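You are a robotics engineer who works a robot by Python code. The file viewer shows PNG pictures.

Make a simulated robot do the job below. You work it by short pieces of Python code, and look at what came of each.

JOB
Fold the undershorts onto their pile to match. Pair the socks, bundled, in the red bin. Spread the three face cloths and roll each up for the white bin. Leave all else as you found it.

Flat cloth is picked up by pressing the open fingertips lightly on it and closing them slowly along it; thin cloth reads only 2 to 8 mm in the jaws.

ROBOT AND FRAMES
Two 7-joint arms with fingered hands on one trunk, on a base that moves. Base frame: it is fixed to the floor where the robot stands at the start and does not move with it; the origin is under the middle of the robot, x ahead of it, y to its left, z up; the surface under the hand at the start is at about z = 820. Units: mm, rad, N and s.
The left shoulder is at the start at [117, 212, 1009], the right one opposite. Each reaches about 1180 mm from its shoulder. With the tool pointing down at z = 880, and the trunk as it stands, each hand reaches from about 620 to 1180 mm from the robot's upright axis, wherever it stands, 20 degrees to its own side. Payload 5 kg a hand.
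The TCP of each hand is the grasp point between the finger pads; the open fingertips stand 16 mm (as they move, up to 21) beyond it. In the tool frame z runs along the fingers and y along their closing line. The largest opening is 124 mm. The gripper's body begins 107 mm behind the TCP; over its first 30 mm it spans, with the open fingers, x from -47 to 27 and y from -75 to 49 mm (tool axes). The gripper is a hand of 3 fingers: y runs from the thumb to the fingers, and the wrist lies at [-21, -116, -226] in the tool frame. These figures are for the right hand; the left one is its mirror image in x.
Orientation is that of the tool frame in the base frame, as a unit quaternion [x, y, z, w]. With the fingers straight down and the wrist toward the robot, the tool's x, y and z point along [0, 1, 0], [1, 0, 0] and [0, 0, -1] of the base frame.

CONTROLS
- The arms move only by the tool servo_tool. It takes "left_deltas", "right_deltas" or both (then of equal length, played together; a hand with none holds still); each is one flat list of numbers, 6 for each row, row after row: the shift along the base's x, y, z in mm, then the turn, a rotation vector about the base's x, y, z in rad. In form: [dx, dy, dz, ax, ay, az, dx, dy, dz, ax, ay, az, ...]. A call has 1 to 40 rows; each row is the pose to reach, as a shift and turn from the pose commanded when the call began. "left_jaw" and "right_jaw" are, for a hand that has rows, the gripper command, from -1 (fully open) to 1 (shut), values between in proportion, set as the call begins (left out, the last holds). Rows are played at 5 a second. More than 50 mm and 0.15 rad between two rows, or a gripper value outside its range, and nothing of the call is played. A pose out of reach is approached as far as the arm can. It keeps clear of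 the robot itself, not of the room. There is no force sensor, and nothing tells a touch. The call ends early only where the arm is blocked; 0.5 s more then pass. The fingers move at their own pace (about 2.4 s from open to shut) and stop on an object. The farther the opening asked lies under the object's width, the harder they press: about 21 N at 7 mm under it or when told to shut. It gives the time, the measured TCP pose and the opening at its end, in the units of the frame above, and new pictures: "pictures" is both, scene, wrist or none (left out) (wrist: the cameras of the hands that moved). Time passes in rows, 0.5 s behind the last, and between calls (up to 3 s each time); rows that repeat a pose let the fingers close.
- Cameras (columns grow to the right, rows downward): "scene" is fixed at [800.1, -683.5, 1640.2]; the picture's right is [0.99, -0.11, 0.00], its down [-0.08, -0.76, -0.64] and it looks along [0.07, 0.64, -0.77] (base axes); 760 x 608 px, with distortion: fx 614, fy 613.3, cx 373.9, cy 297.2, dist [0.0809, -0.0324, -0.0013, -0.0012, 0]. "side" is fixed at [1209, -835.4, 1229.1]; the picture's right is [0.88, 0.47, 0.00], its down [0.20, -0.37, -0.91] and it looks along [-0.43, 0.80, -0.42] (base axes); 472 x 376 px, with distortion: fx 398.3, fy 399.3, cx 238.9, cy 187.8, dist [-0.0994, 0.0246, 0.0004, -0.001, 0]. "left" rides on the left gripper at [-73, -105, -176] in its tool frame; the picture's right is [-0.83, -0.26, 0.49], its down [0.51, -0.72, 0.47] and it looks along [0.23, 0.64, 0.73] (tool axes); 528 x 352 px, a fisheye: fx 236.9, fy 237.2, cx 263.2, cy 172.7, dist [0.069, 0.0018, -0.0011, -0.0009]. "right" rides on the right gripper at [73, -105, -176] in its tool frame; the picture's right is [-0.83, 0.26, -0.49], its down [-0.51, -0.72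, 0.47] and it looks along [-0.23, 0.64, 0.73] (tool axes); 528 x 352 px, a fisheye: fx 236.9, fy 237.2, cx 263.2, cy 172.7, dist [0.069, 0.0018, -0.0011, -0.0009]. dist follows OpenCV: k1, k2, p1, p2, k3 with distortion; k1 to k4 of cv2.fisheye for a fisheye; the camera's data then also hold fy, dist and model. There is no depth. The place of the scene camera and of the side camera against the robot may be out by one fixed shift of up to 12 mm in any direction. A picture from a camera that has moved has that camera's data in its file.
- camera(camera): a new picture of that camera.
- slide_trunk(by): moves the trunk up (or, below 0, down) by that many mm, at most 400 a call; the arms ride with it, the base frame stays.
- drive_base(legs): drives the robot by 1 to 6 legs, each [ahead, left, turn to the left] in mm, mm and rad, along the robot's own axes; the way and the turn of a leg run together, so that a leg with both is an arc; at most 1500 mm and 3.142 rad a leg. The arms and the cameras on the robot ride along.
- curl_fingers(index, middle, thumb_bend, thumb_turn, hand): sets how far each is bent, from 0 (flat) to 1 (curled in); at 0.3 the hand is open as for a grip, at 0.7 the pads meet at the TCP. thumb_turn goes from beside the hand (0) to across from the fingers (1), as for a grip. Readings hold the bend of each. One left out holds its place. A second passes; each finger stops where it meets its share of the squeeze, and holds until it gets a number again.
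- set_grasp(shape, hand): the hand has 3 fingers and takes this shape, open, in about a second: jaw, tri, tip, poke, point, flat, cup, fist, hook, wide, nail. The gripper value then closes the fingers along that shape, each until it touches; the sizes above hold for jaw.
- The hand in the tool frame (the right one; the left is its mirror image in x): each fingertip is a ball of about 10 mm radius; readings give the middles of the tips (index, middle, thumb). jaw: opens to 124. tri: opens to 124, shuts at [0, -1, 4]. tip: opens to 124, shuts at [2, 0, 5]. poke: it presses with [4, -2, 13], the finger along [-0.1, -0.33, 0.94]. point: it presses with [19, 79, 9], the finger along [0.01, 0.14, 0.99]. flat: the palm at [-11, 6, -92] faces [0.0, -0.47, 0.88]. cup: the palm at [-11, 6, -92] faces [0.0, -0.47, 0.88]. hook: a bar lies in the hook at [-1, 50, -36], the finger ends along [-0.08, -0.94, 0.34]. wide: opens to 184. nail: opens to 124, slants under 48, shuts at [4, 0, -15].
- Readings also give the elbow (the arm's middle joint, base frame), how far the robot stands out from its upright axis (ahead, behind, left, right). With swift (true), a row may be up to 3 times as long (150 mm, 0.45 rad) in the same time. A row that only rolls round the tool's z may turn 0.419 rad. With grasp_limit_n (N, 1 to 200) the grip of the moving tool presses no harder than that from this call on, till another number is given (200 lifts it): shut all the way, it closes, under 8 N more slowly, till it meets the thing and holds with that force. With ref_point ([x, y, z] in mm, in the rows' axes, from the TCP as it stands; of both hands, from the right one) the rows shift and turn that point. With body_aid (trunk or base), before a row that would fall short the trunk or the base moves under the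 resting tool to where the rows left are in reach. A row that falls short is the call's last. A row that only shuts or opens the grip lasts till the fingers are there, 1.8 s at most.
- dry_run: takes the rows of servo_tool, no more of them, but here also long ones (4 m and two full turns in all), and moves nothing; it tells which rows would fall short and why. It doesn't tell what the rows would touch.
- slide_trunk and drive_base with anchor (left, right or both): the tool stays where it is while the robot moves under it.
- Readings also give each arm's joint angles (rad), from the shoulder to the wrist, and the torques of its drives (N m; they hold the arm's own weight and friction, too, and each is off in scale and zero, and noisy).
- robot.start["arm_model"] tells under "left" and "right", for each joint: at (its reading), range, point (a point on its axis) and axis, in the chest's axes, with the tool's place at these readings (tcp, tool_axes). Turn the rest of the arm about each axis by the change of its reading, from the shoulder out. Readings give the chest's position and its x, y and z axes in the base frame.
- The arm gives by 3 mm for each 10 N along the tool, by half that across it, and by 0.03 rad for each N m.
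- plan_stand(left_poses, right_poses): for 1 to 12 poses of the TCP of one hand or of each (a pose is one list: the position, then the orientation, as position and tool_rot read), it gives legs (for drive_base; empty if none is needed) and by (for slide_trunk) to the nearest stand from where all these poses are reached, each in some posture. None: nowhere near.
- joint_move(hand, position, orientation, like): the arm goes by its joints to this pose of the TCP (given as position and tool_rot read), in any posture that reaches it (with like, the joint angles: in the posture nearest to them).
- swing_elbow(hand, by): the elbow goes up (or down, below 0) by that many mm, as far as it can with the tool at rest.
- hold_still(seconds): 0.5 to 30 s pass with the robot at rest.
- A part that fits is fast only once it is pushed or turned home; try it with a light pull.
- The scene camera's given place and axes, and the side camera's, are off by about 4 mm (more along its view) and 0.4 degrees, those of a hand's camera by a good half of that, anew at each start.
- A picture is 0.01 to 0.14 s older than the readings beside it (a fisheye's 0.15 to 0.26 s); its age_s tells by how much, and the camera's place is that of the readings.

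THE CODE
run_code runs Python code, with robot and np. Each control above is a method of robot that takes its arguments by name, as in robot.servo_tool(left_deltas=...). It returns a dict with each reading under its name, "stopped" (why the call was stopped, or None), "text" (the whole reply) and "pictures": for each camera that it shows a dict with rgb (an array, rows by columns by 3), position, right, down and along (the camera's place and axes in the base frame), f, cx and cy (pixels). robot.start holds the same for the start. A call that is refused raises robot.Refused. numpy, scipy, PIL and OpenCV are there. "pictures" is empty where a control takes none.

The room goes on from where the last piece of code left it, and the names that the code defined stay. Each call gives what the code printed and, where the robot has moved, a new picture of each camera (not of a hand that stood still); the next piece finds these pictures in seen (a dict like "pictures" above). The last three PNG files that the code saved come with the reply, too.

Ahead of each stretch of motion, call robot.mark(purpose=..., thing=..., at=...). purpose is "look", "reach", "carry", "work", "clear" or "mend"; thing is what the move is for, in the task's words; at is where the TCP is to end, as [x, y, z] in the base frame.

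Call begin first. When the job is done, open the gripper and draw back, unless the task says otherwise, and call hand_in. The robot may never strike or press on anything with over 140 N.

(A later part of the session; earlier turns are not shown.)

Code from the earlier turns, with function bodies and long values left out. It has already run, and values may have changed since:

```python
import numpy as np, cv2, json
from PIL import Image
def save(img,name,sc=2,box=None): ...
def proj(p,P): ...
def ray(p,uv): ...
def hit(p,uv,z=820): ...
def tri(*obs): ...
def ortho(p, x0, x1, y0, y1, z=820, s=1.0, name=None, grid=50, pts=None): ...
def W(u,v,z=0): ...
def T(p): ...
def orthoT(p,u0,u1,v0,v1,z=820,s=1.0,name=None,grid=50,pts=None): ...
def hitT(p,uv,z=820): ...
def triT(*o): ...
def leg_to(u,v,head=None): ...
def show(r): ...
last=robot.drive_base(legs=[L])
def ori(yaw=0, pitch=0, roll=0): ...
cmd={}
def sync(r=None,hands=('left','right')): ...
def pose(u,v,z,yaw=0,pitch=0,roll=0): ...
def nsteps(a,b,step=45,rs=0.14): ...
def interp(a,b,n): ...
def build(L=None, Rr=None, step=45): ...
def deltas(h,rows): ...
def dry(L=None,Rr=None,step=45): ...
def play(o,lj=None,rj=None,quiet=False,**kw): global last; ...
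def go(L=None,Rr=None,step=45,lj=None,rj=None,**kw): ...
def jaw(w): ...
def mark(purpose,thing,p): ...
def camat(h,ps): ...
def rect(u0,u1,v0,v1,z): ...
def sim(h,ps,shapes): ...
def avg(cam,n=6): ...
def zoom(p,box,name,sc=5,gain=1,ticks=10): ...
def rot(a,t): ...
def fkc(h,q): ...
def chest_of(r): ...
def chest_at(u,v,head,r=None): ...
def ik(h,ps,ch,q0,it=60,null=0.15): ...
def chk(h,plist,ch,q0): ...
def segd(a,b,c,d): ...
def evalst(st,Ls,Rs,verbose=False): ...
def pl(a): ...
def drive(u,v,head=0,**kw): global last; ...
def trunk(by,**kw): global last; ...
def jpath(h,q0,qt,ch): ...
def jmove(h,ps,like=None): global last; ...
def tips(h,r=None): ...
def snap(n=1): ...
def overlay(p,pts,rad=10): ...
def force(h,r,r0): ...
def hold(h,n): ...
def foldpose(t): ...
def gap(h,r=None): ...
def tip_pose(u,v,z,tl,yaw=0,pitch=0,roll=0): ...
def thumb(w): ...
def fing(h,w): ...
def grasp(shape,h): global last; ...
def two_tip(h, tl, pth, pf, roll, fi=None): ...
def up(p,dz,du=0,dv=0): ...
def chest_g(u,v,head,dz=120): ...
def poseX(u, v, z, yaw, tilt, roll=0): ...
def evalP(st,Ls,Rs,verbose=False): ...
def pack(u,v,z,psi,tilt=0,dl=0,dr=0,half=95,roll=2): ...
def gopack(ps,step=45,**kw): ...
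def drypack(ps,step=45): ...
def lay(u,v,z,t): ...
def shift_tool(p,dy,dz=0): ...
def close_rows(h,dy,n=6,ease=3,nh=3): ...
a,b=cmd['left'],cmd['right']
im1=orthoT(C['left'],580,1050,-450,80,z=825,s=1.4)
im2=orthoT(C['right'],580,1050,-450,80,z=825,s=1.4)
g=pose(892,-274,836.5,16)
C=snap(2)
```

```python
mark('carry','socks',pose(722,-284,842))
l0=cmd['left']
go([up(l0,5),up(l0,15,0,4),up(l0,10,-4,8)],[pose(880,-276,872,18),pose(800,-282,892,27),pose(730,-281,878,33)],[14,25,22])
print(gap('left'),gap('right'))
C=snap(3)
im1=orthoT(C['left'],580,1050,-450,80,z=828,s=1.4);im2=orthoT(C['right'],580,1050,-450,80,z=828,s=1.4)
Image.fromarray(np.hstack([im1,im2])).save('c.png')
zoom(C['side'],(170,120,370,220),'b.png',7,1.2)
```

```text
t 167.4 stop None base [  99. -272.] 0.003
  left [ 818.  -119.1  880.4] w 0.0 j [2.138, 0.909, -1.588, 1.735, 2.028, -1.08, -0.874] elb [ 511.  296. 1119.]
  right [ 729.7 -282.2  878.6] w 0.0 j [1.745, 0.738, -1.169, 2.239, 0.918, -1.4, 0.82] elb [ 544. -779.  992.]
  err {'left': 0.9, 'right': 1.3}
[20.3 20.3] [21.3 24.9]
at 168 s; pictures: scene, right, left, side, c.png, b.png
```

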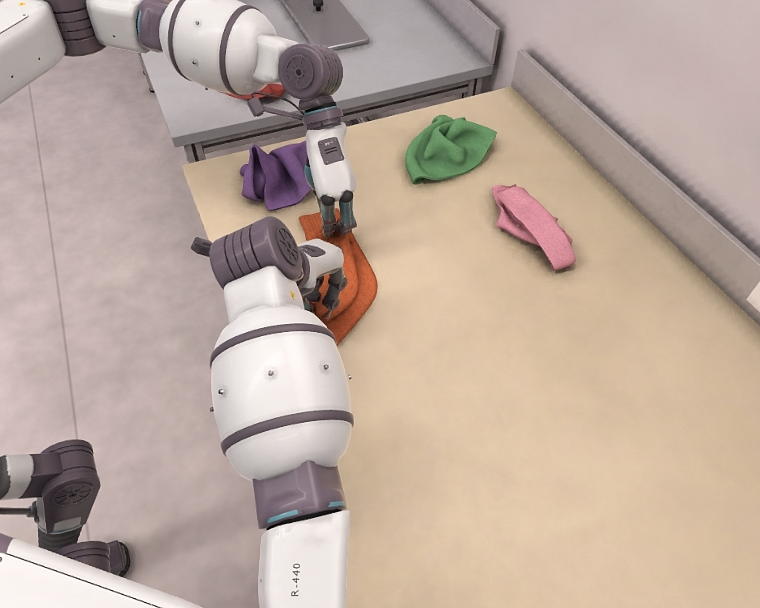

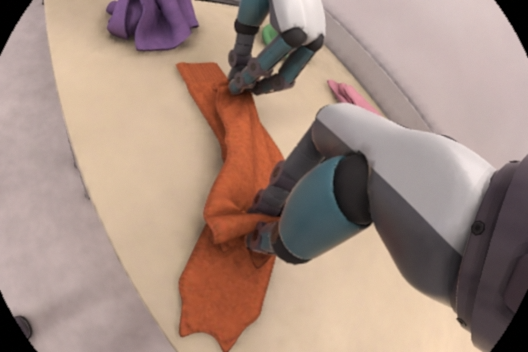

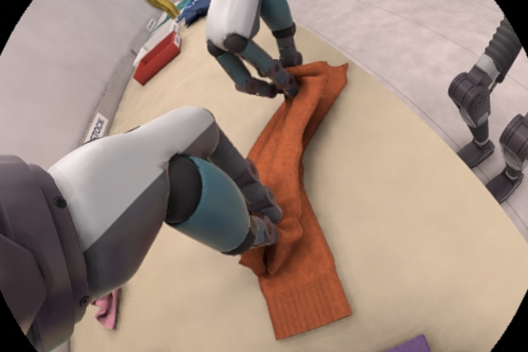

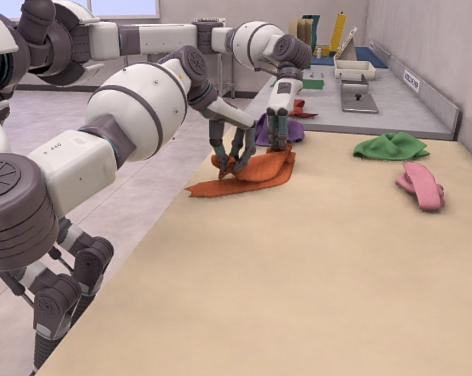

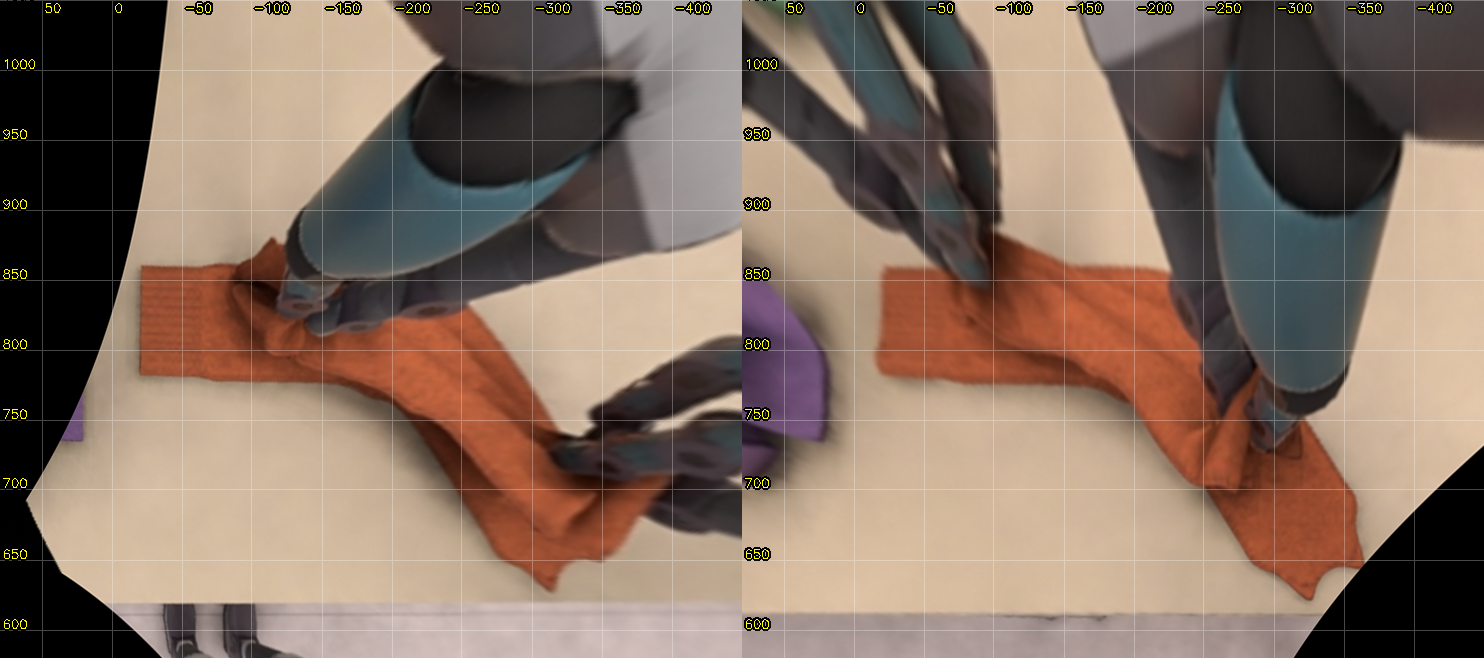

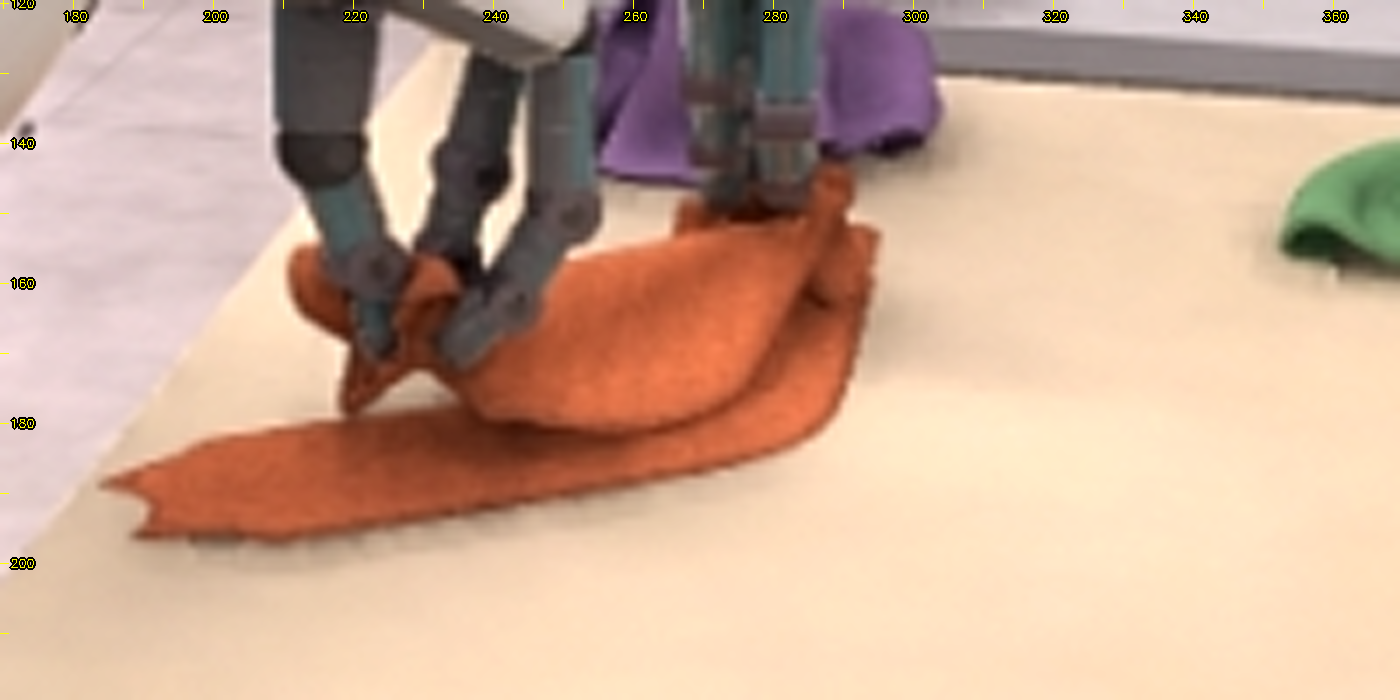

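```python
go([pose(836,-108,880,-90),pose(838,-104,864,-90),pose(826,-120,848,-90),pose(820,-126,840.5,-90)],[pose(750,-274,876,33),pose(750,-274,864,33),pose(728,-283,849,33),pose(719,-287,840.5,33)],12)
def open_rows(h,dy,n=7,nh=1):
    p=cmd[h]; rows=[shift_tool(p,dy*(i+1)/n) for i in range(n)]; return rows+[rows[-1]]*nh
print([T(t).round(1) for t in tips('left')],[T(t).round(1) for t in tips('right')])
play({'left':open_rows('left',-32),'right':open_rows('right',-37)},jaw(66),jaw(74))
print([T(t).round(1) for t in tips('left')],[T(t).round(1) for t in tips('right')])
C=snap(3)
im1=orthoT(C['left'],580,1050,-450,80,z=828,s=1.4);im2=orthoT(C['right'],580,1050,-450,80,z=828,s=1.4)
Image.fromarray(np.hstack([im1,im2])).save('c.png')
zoom(C['side'],(170,120,370,220),'b.png',7,1.2)
```

```text
t 169.8 stop None base [ 100. -272.] 0.003
  left [ 819.4 -126.1  841.8] w 0.0 j [2.101, 0.89, -1.62, 1.724, 2.005, -1.03, -0.895] elb [ 518.  291. 1108.]
  right [ 718.9 -288.   842. ] w 0.0 j [1.677, 0.761, -1.19, 2.257, 0.846, -1.363, 0.82] elb [ 529. -789.  967.]
  err {'left': 1.4, 'right': 1.8}
[array([ 809.8, -131.6,  837.1]), array([ 834.8, -128.7,  836.5]), array([ 821.3, -115. ,  837.7])] [array([ 716.8, -278.5,  836.8]), array([ 728.9, -299.9,  836.6]), array([ 704.6, -296. ,  837.4])]
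t 171.9 stop None base [ 100. -272.] 0.003
  left [820.3 -94.4 840.4] w 66.7 j [2.084, 0.934, -1.599, 1.712, 2.023, -1.059, -0.948] elb [ 501.  309. 1106.]
  right [ 687.  -307.8  840.5] w 75.5 j [1.662, 0.827, -1.19, 2.344, 0.845, -1.363, 0.85] elb [ 506. -813.  976.]
  err {'left': 0.5, 'right': 1.2}
[array([ 811.9, -137.8,  835. ]), array([ 836.2, -137.3,  834.8]), array([820.4, -50.1, 836.1])] [array([ 721.1, -275.2,  835.2]), array([ 735.3, -295.1,  834.7]), array([ 646.4, -334.3,  836.6])]
at 172 s; pictures: scene, right, left, side, c.png, b.png
```

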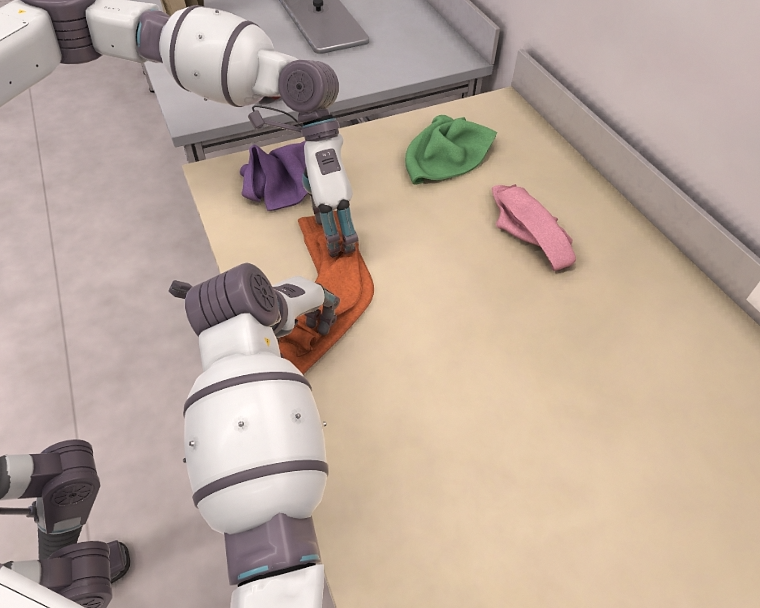

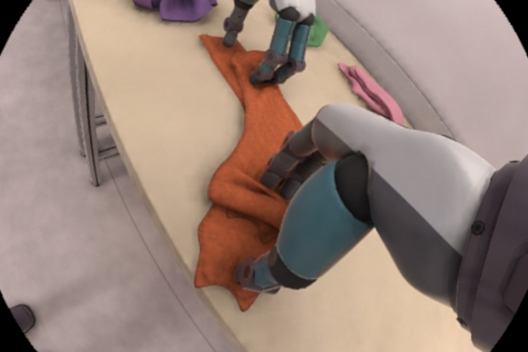

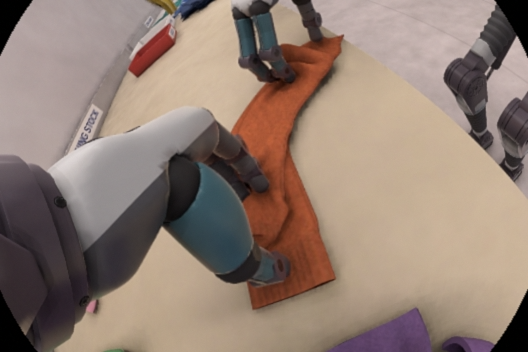

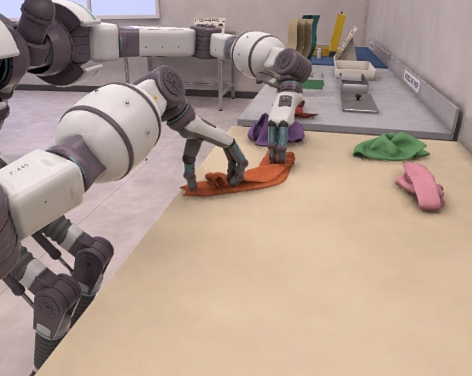

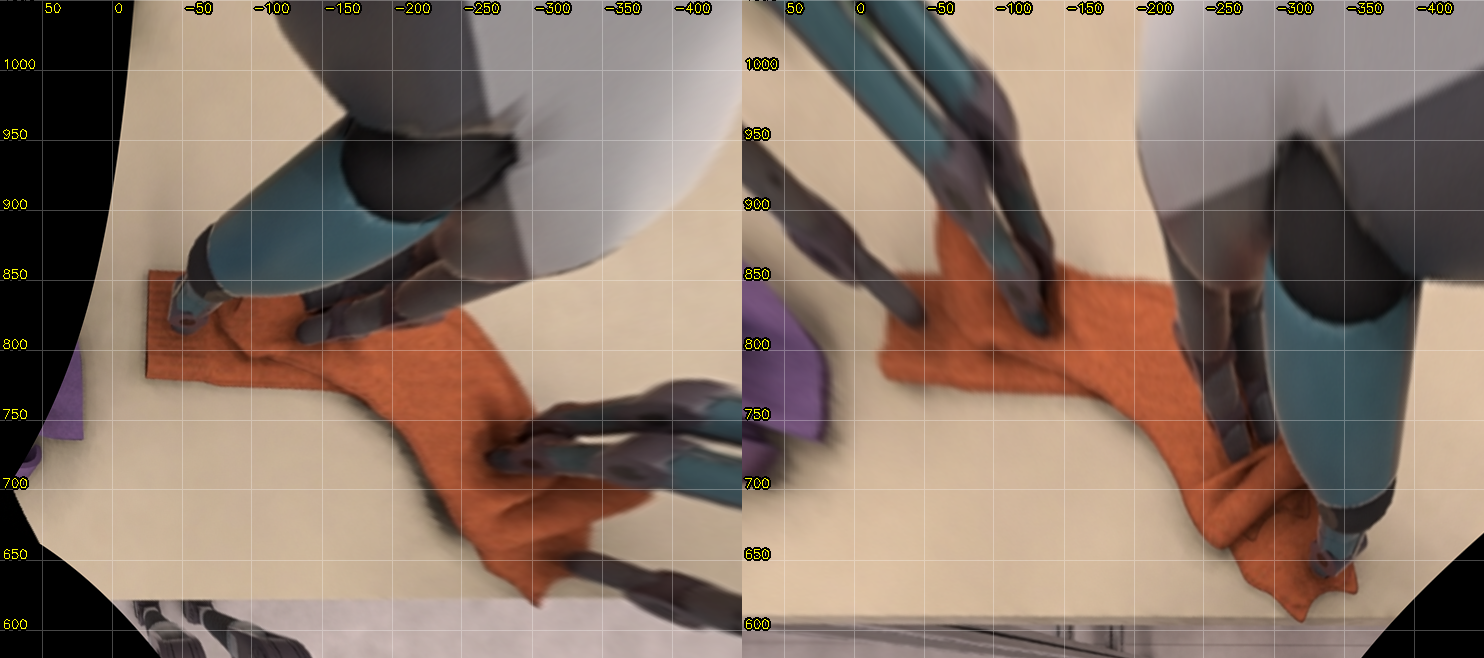

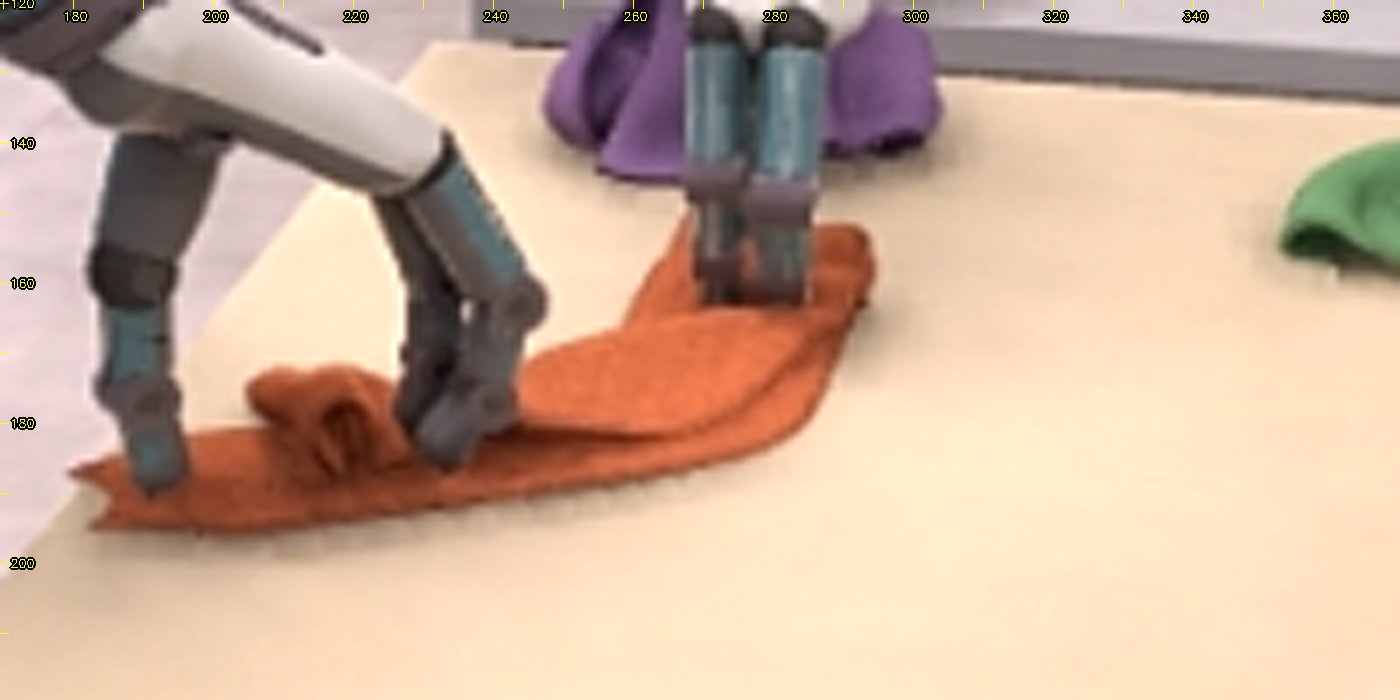

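```python
mark('reach','socks',pose(850,-70,845))
go([up(cmd['left'],25),pose(850,-30,960,-85)],None,[15,30])
C=snap(3)
orthoT(C['scene'],700,1000,-300,60,z=830,s=3,name='a.png',grid=25)
zoom(C['left'],(200,60,400,300),'b.png',4.5,1.2)
zoom(C['right'],(170,10,320,160),'c.png',6,1.2)
```

```text
t 173.7 stop None base [  99. -272.] 0.003
  left [849.9 -29.  960. ] w 66.3 j [2.225, 0.981, -1.546, 1.616, 2.114, -1.229, -0.925] elb [ 486.  317. 1151.]
  right [ 687.1 -307.9  840.2] w 75.2 j [1.66, 0.827, -1.192, 2.342, 0.843, -1.361, 0.85] elb [ 506. -813.  976.]
  err {'left': 1.0}
at 174 s; pictures: scene, left, side, a.png, b.png, c.png
```

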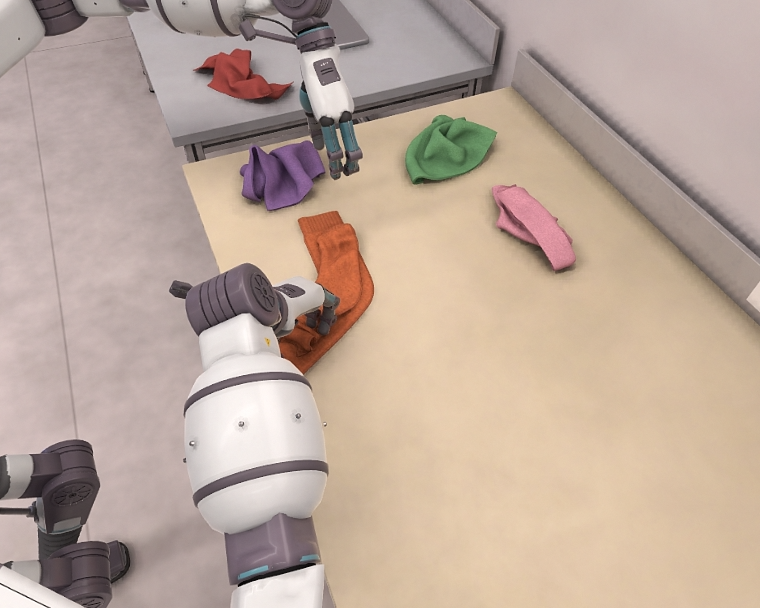

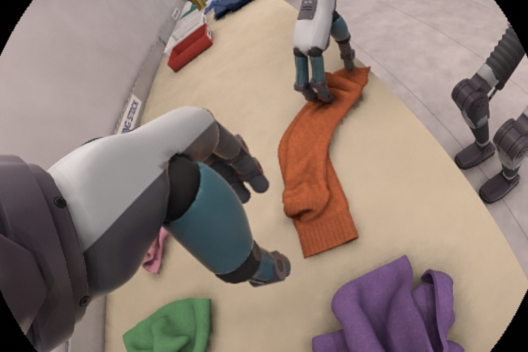

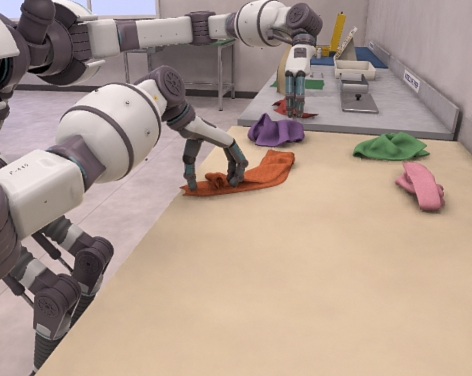

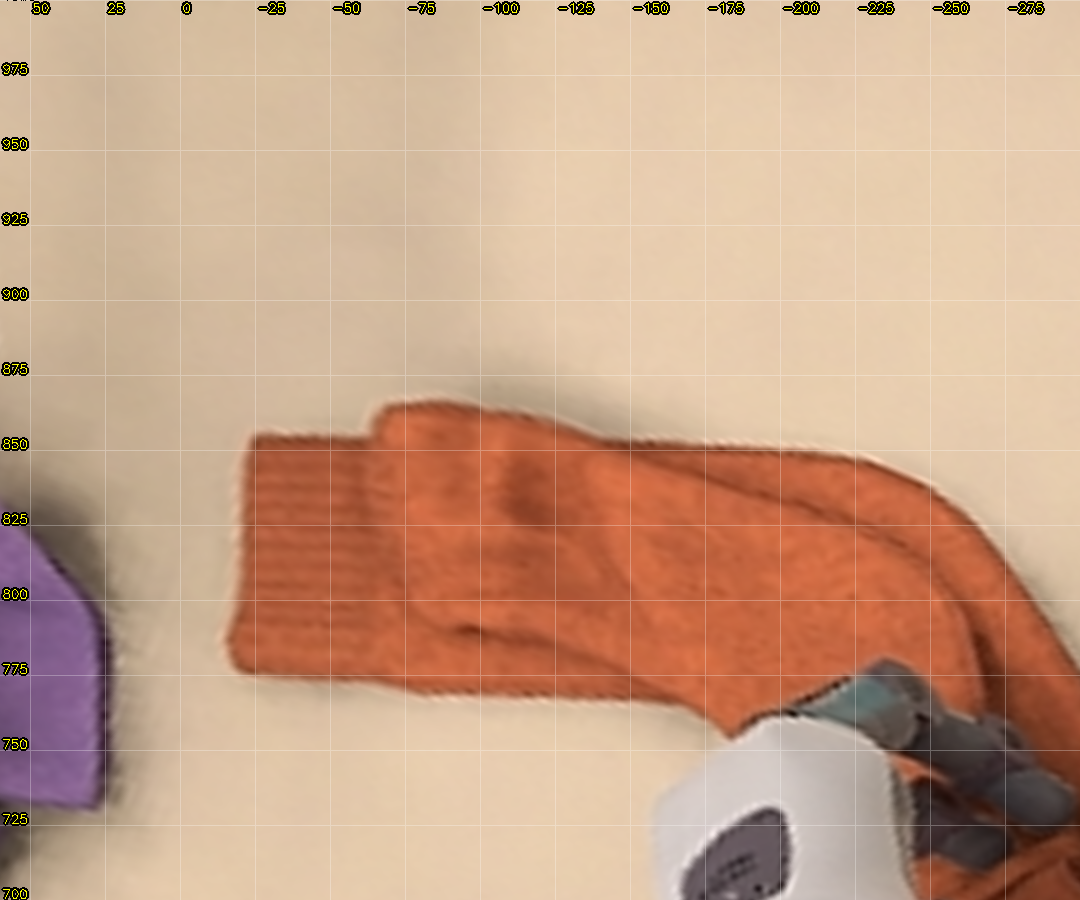

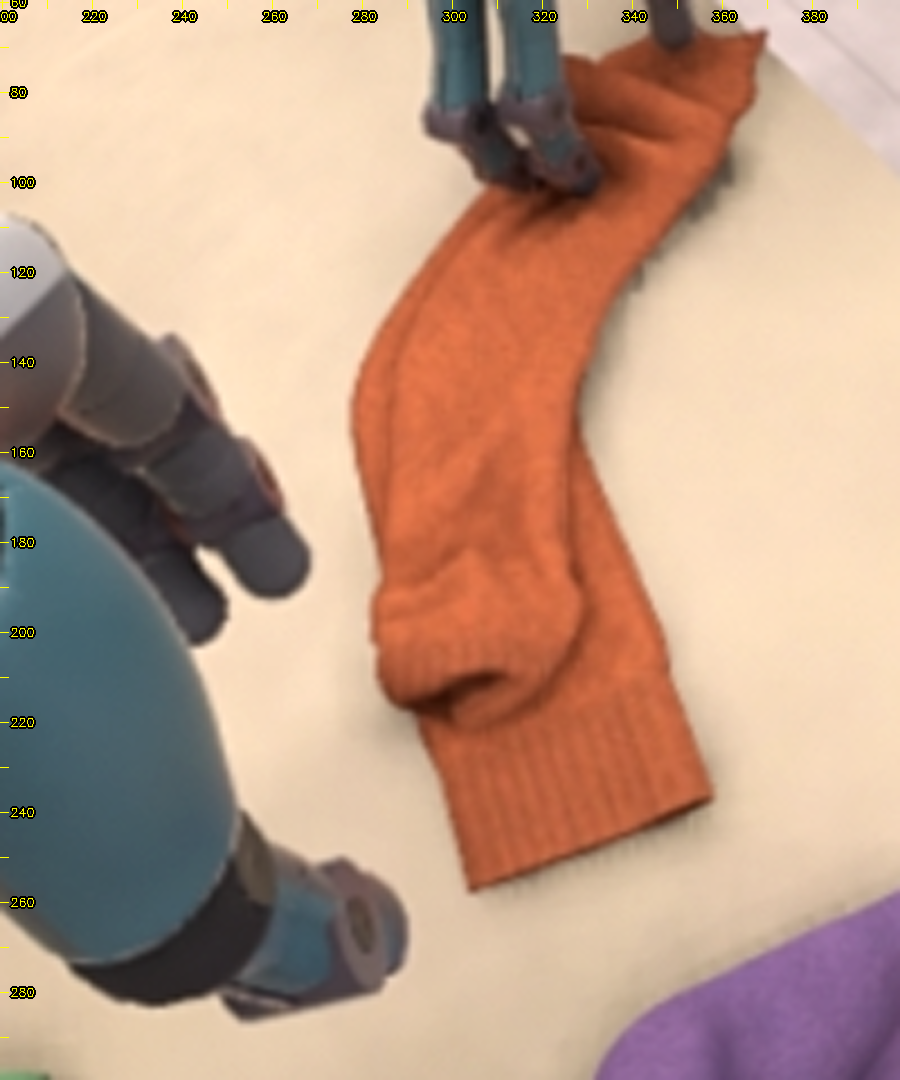

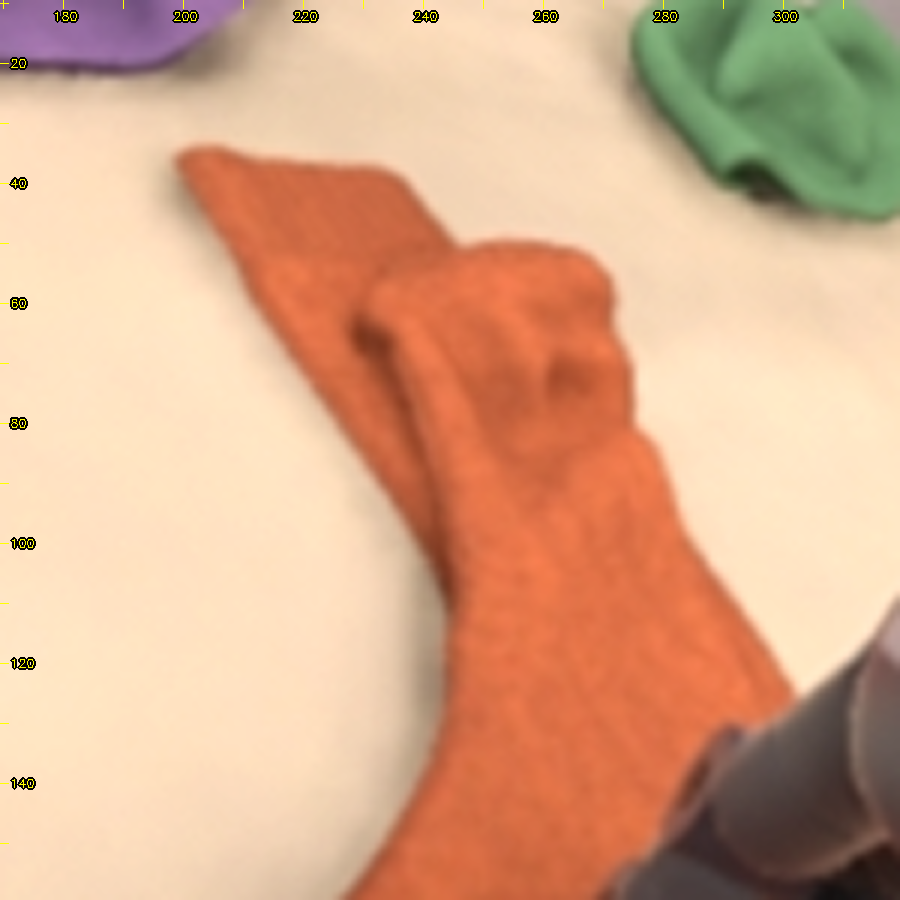

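```python
g=pose(686,-308,837.5,33,2)
mark('work','socks',pose(760,-260,858))
rows=[g]+[shift_tool(g,34*(i+1)/7) for i in range(7)]+[shift_tool(g,34,1),shift_tool(g,34,2),shift_tool(g,34,2.5)]
play({'right':rows[:1]},quiet=True)
play({'right':rows[1:]},None,1)
print(gap('right'),last['right_fingertips'])
def along(p0,ang,s,z,yaw=None,pitch=0,roll=0):
    a=np.radians(ang); return pose(p0[0]+s*np.cos(a),p0[1]+s*np.sin(a),z,ang if yaw is None else yaw,pitch,roll)
p0=T(cmd['right'][0])
for pt in(-45,-60,-75):
    dry(None,[along(p0,33,15,862,pitch=pt*0.4),along(p0,33,35,868,pitch=pt*0.8),along(p0,33,50,862,pitch=pt),along(p0,33,120,866,pitch=pt)],20)
C=snap(2)
zoom(C['side'],(170,130,330,210),'b.png',8,1.2)
```

```text
t 176.9 stop None base [ 100. -272.] 0.003
  left [849.7 -29.2 960.1] w 66.3 j [2.225, 0.981, -1.546, 1.616, 2.112, -1.229, -0.923] elb [ 485.  319. 1152.]
  right [ 714.7 -291.5  838.8] w 13.7 j [1.656, 0.782, -1.189, 2.286, 0.806, -1.34, 0.833] elb [ 519. -797.  970.]
  err {'right': 2.4}
[38.2 38.4] [[8.5, 15.1, 5.0], [-14.8, 13.3, 5.6], [0.0, -22.1, 4.3]]
every row is in reach
right fingertips at the last pose, as now bent (base frame): [[844.0, 26.0, 852.0], [860.0, 10.0, 854.0], [834.0, 2.0, 878.0]]
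every row is in reach
right fingertips at the last pose, as now bent (base frame): [[840.0, 22.0, 854.0], [856.0, 5.0, 856.0], [838.0, 6.0, 878.0]]
every row is in reach
right fingertips at the last pose, as now bent (base frame): [[838.0, 19.0, 854.0], [854.0, 3.0, 857.0], [840.0, 9.0, 881.0]]
at 178 s; pictures: scene, right, side, b.png
```

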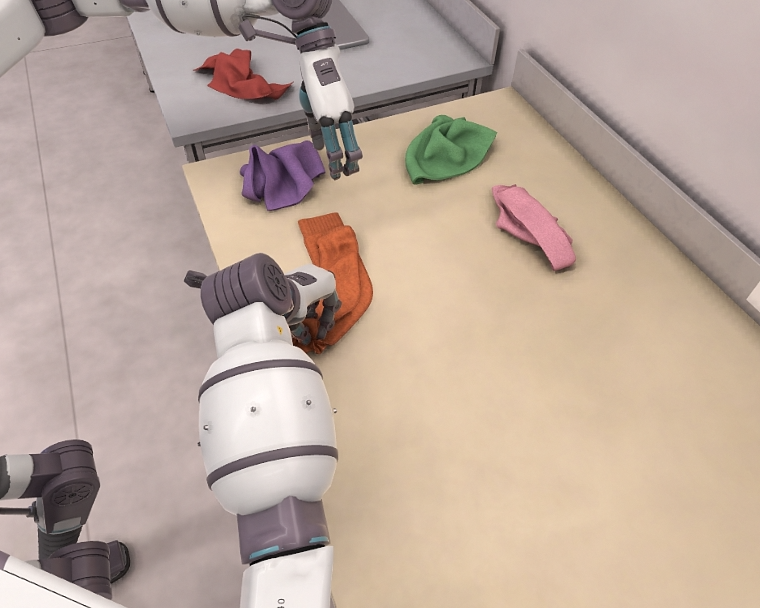

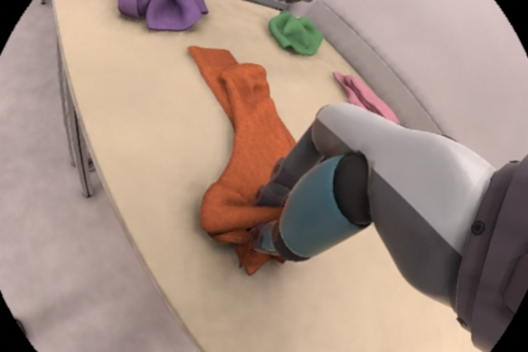

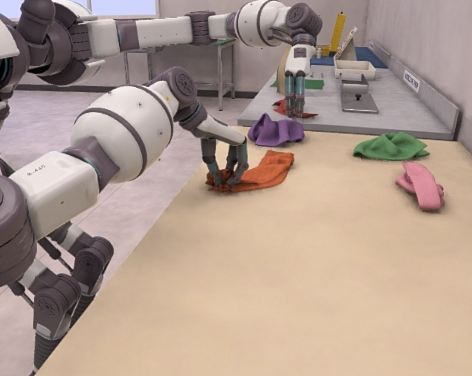

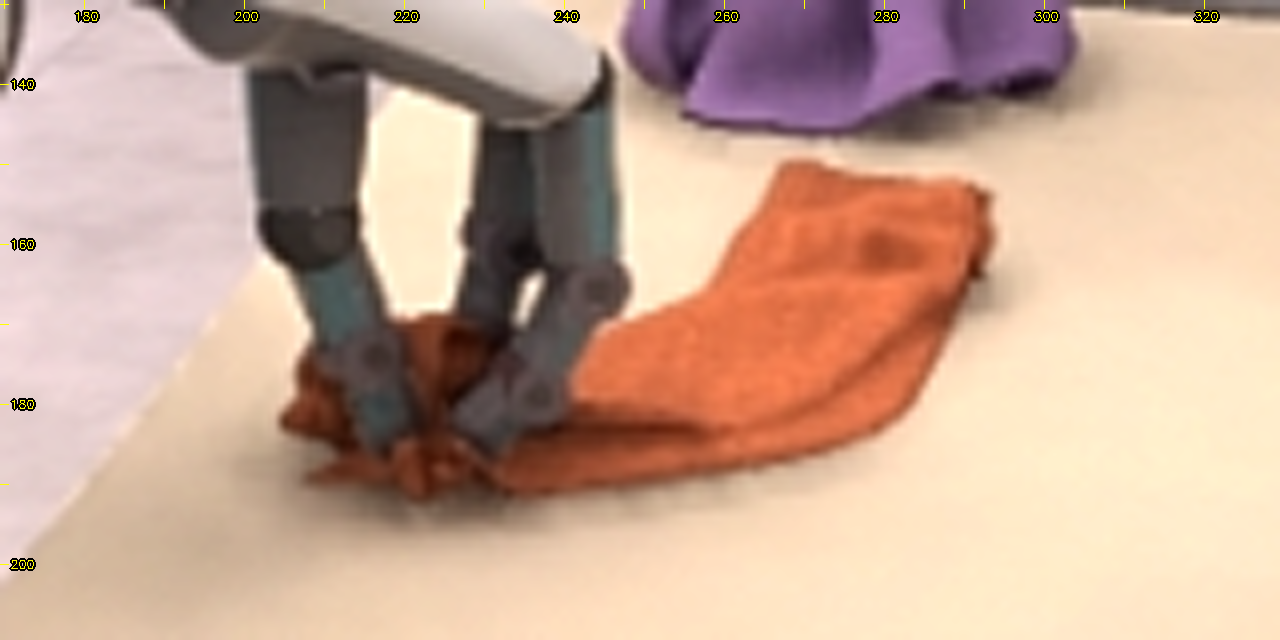

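```python
Rr=[along(p0,33,8,852,pitch=-8),along(p0,33,22,866,pitch=-30),along(p0,33,42,870,pitch=-52),along(p0,33,52,863,pitch=-68)]
l0=cmd['left']; l1=pose(800,20,950,-80); L=interp(l0,l1,4)
go(L,Rr,14)
print(gap('right'),last['right_fingertips'])
C=snap(2)
zoom(C['side'],(170,120,330,210),'b.png',8,1.2)
zoom(C['left'],(240,30,400,190),'a.png',6,1.2)
```

```text
t 182.1 stop None base [ 100. -272.] 0.003
  left [800.4  20.1 949.3] w 66.3 j [2.218, 1.141, -1.543, 1.756, 2.079, -1.197, -0.859] elb [ 418.  362. 1145.]
  right [ 758.7 -262.   862.4] w 0.0 j [2.105, 0.232, -1.642, 1.293, 1.803, -1.951, 0.527] elb [ 666. -554. 1096.]
  err {'left': 0.8, 'right': 1.2}
[22.9 23.4] [[8.5, 5.6, 5.1], [-14.7, 2.7, 6.3], [-0.2, -15.6, 4.7]]
at 182 s; pictures: scene, right, left, side, b.png, a.png
```

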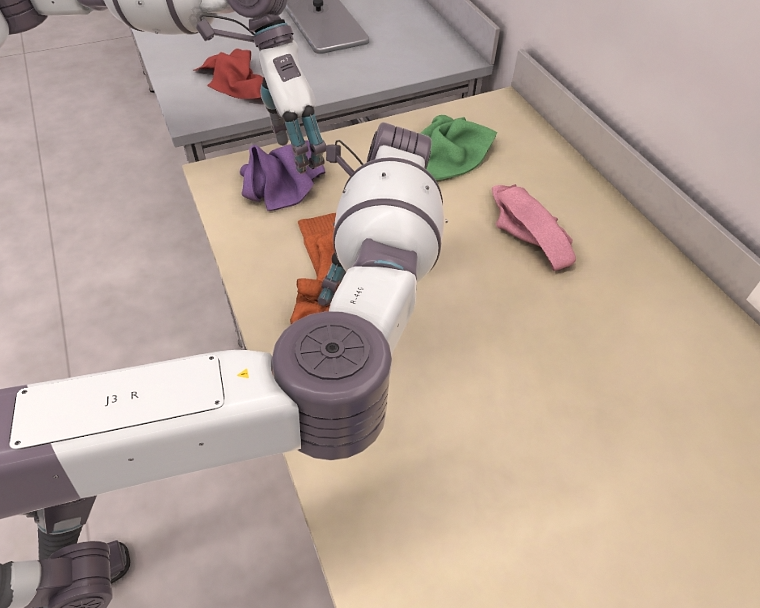

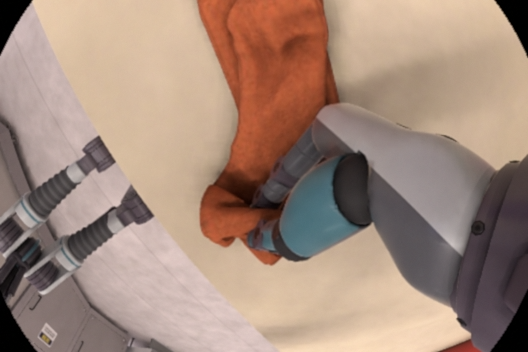

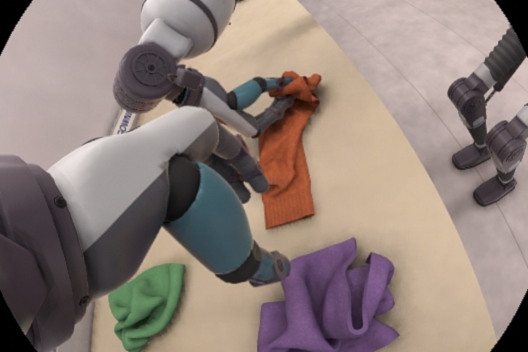

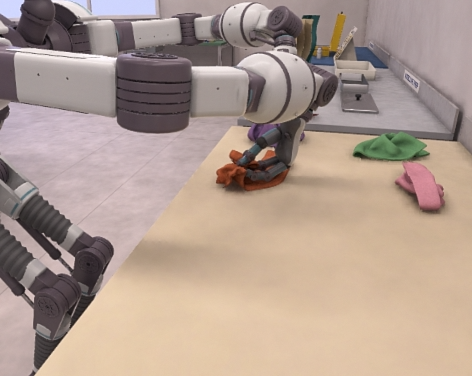

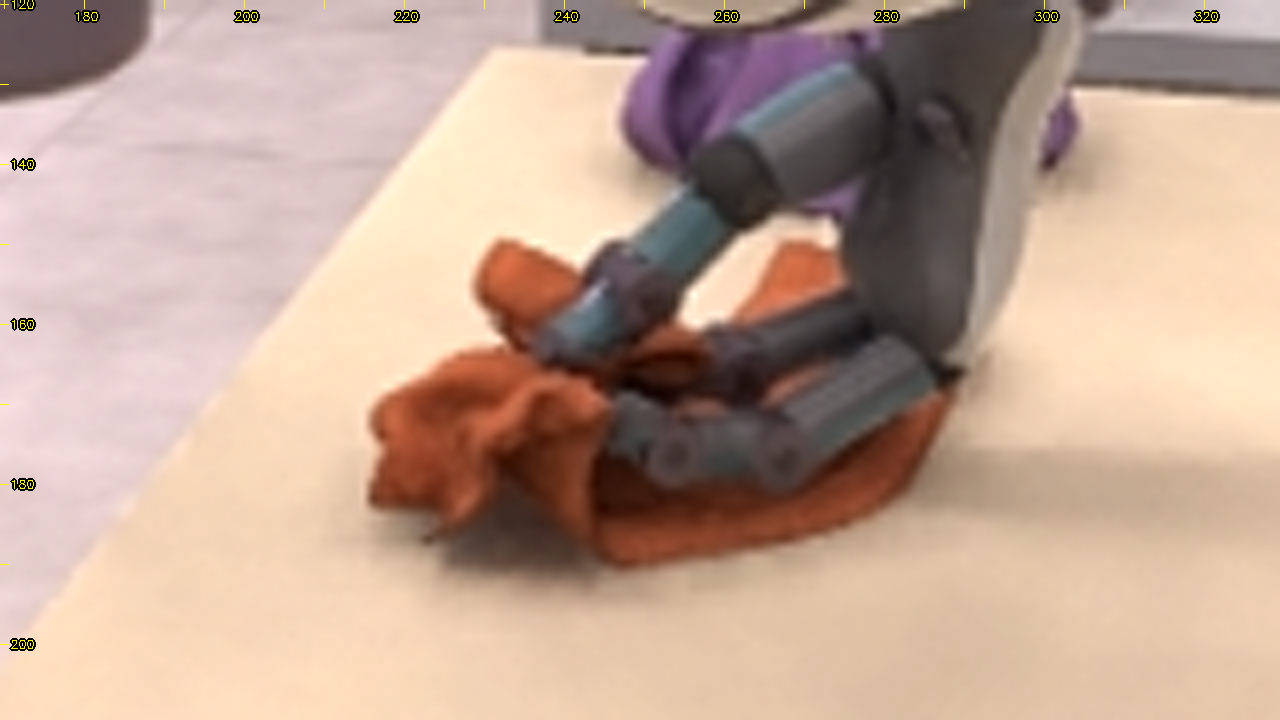

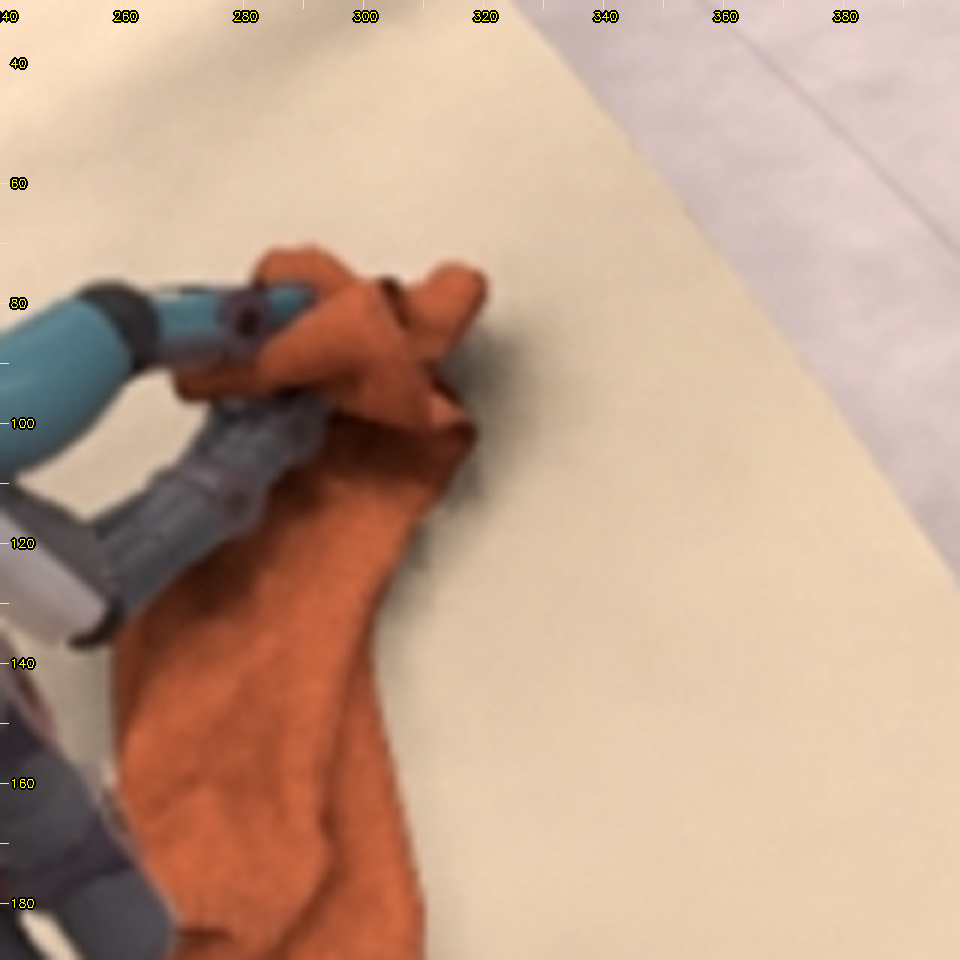

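```python
Rr=[pose(780,-242,868,42,-66),pose(798,-215,868,54,-64),pose(808,-190,864,64,-62)]
Ro=[pose(811,-183,868,66,-58),pose(814,-175,872,68,-55),pose(817,-165,876,70,-52)]
Rw=[pose(826,-125,882,72,-48),pose(830,-120,930,72,-30)]
L=[pose(790,50,975,-80)]*1
r=dry(None,Rr+Ro+Rw,20)
go(interp(cmd['left'],pose(760,90,985,-78),3),Rr,14)
play({'right':Ro},None,jaw(30),quiet=True)
go(None,Rw,[14,25])
C=snap(2)
zoom(C['side'],(190,120,350,210),'b.png',8,1.2)
zoom(C['right'],(120,60,360,352),'a.png',3.5,1.2)
```

```text
every row is in reach
right fingertips at the last pose, as now bent (base frame): [[821.0, 123.0, 922.0], [845.0, 119.0, 923.0], [830.0, 104.0, 933.0]]
t 184.6 stop None base [  99. -272.] 0.003
  left [759.8  90.1 985.5] w 66.3 j [2.251, 1.286, -1.513, 1.796, 2.119, -1.279, -0.894] elb [ 355.  390. 1149.]
  right [ 807.2 -191.4  864. ] w 0.0 j [2.199, 0.005, -1.777, 1.143, 1.696, -1.834, 0.01] elb [ 671. -450. 1144.]
  err {'left': 0.6, 'right': 1.7}
t 187.5 stop None base [ 100. -272.] 0.003
  left [760.2  90.  985.5] w 66.3 j [2.253, 1.285, -1.513, 1.794, 2.119, -1.281, -0.894] elb [ 360.  389. 1150.]
  right [ 828.5 -121.2  930.3] w 30.9 j [2.241, 0.155, -1.571, 1.379, 1.642, -1.471, -0.024] elb [ 669. -521. 1171.]
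  err {'right': 1.9}
at 188 s; pictures: scene, right, left, side, b.png, a.png
```

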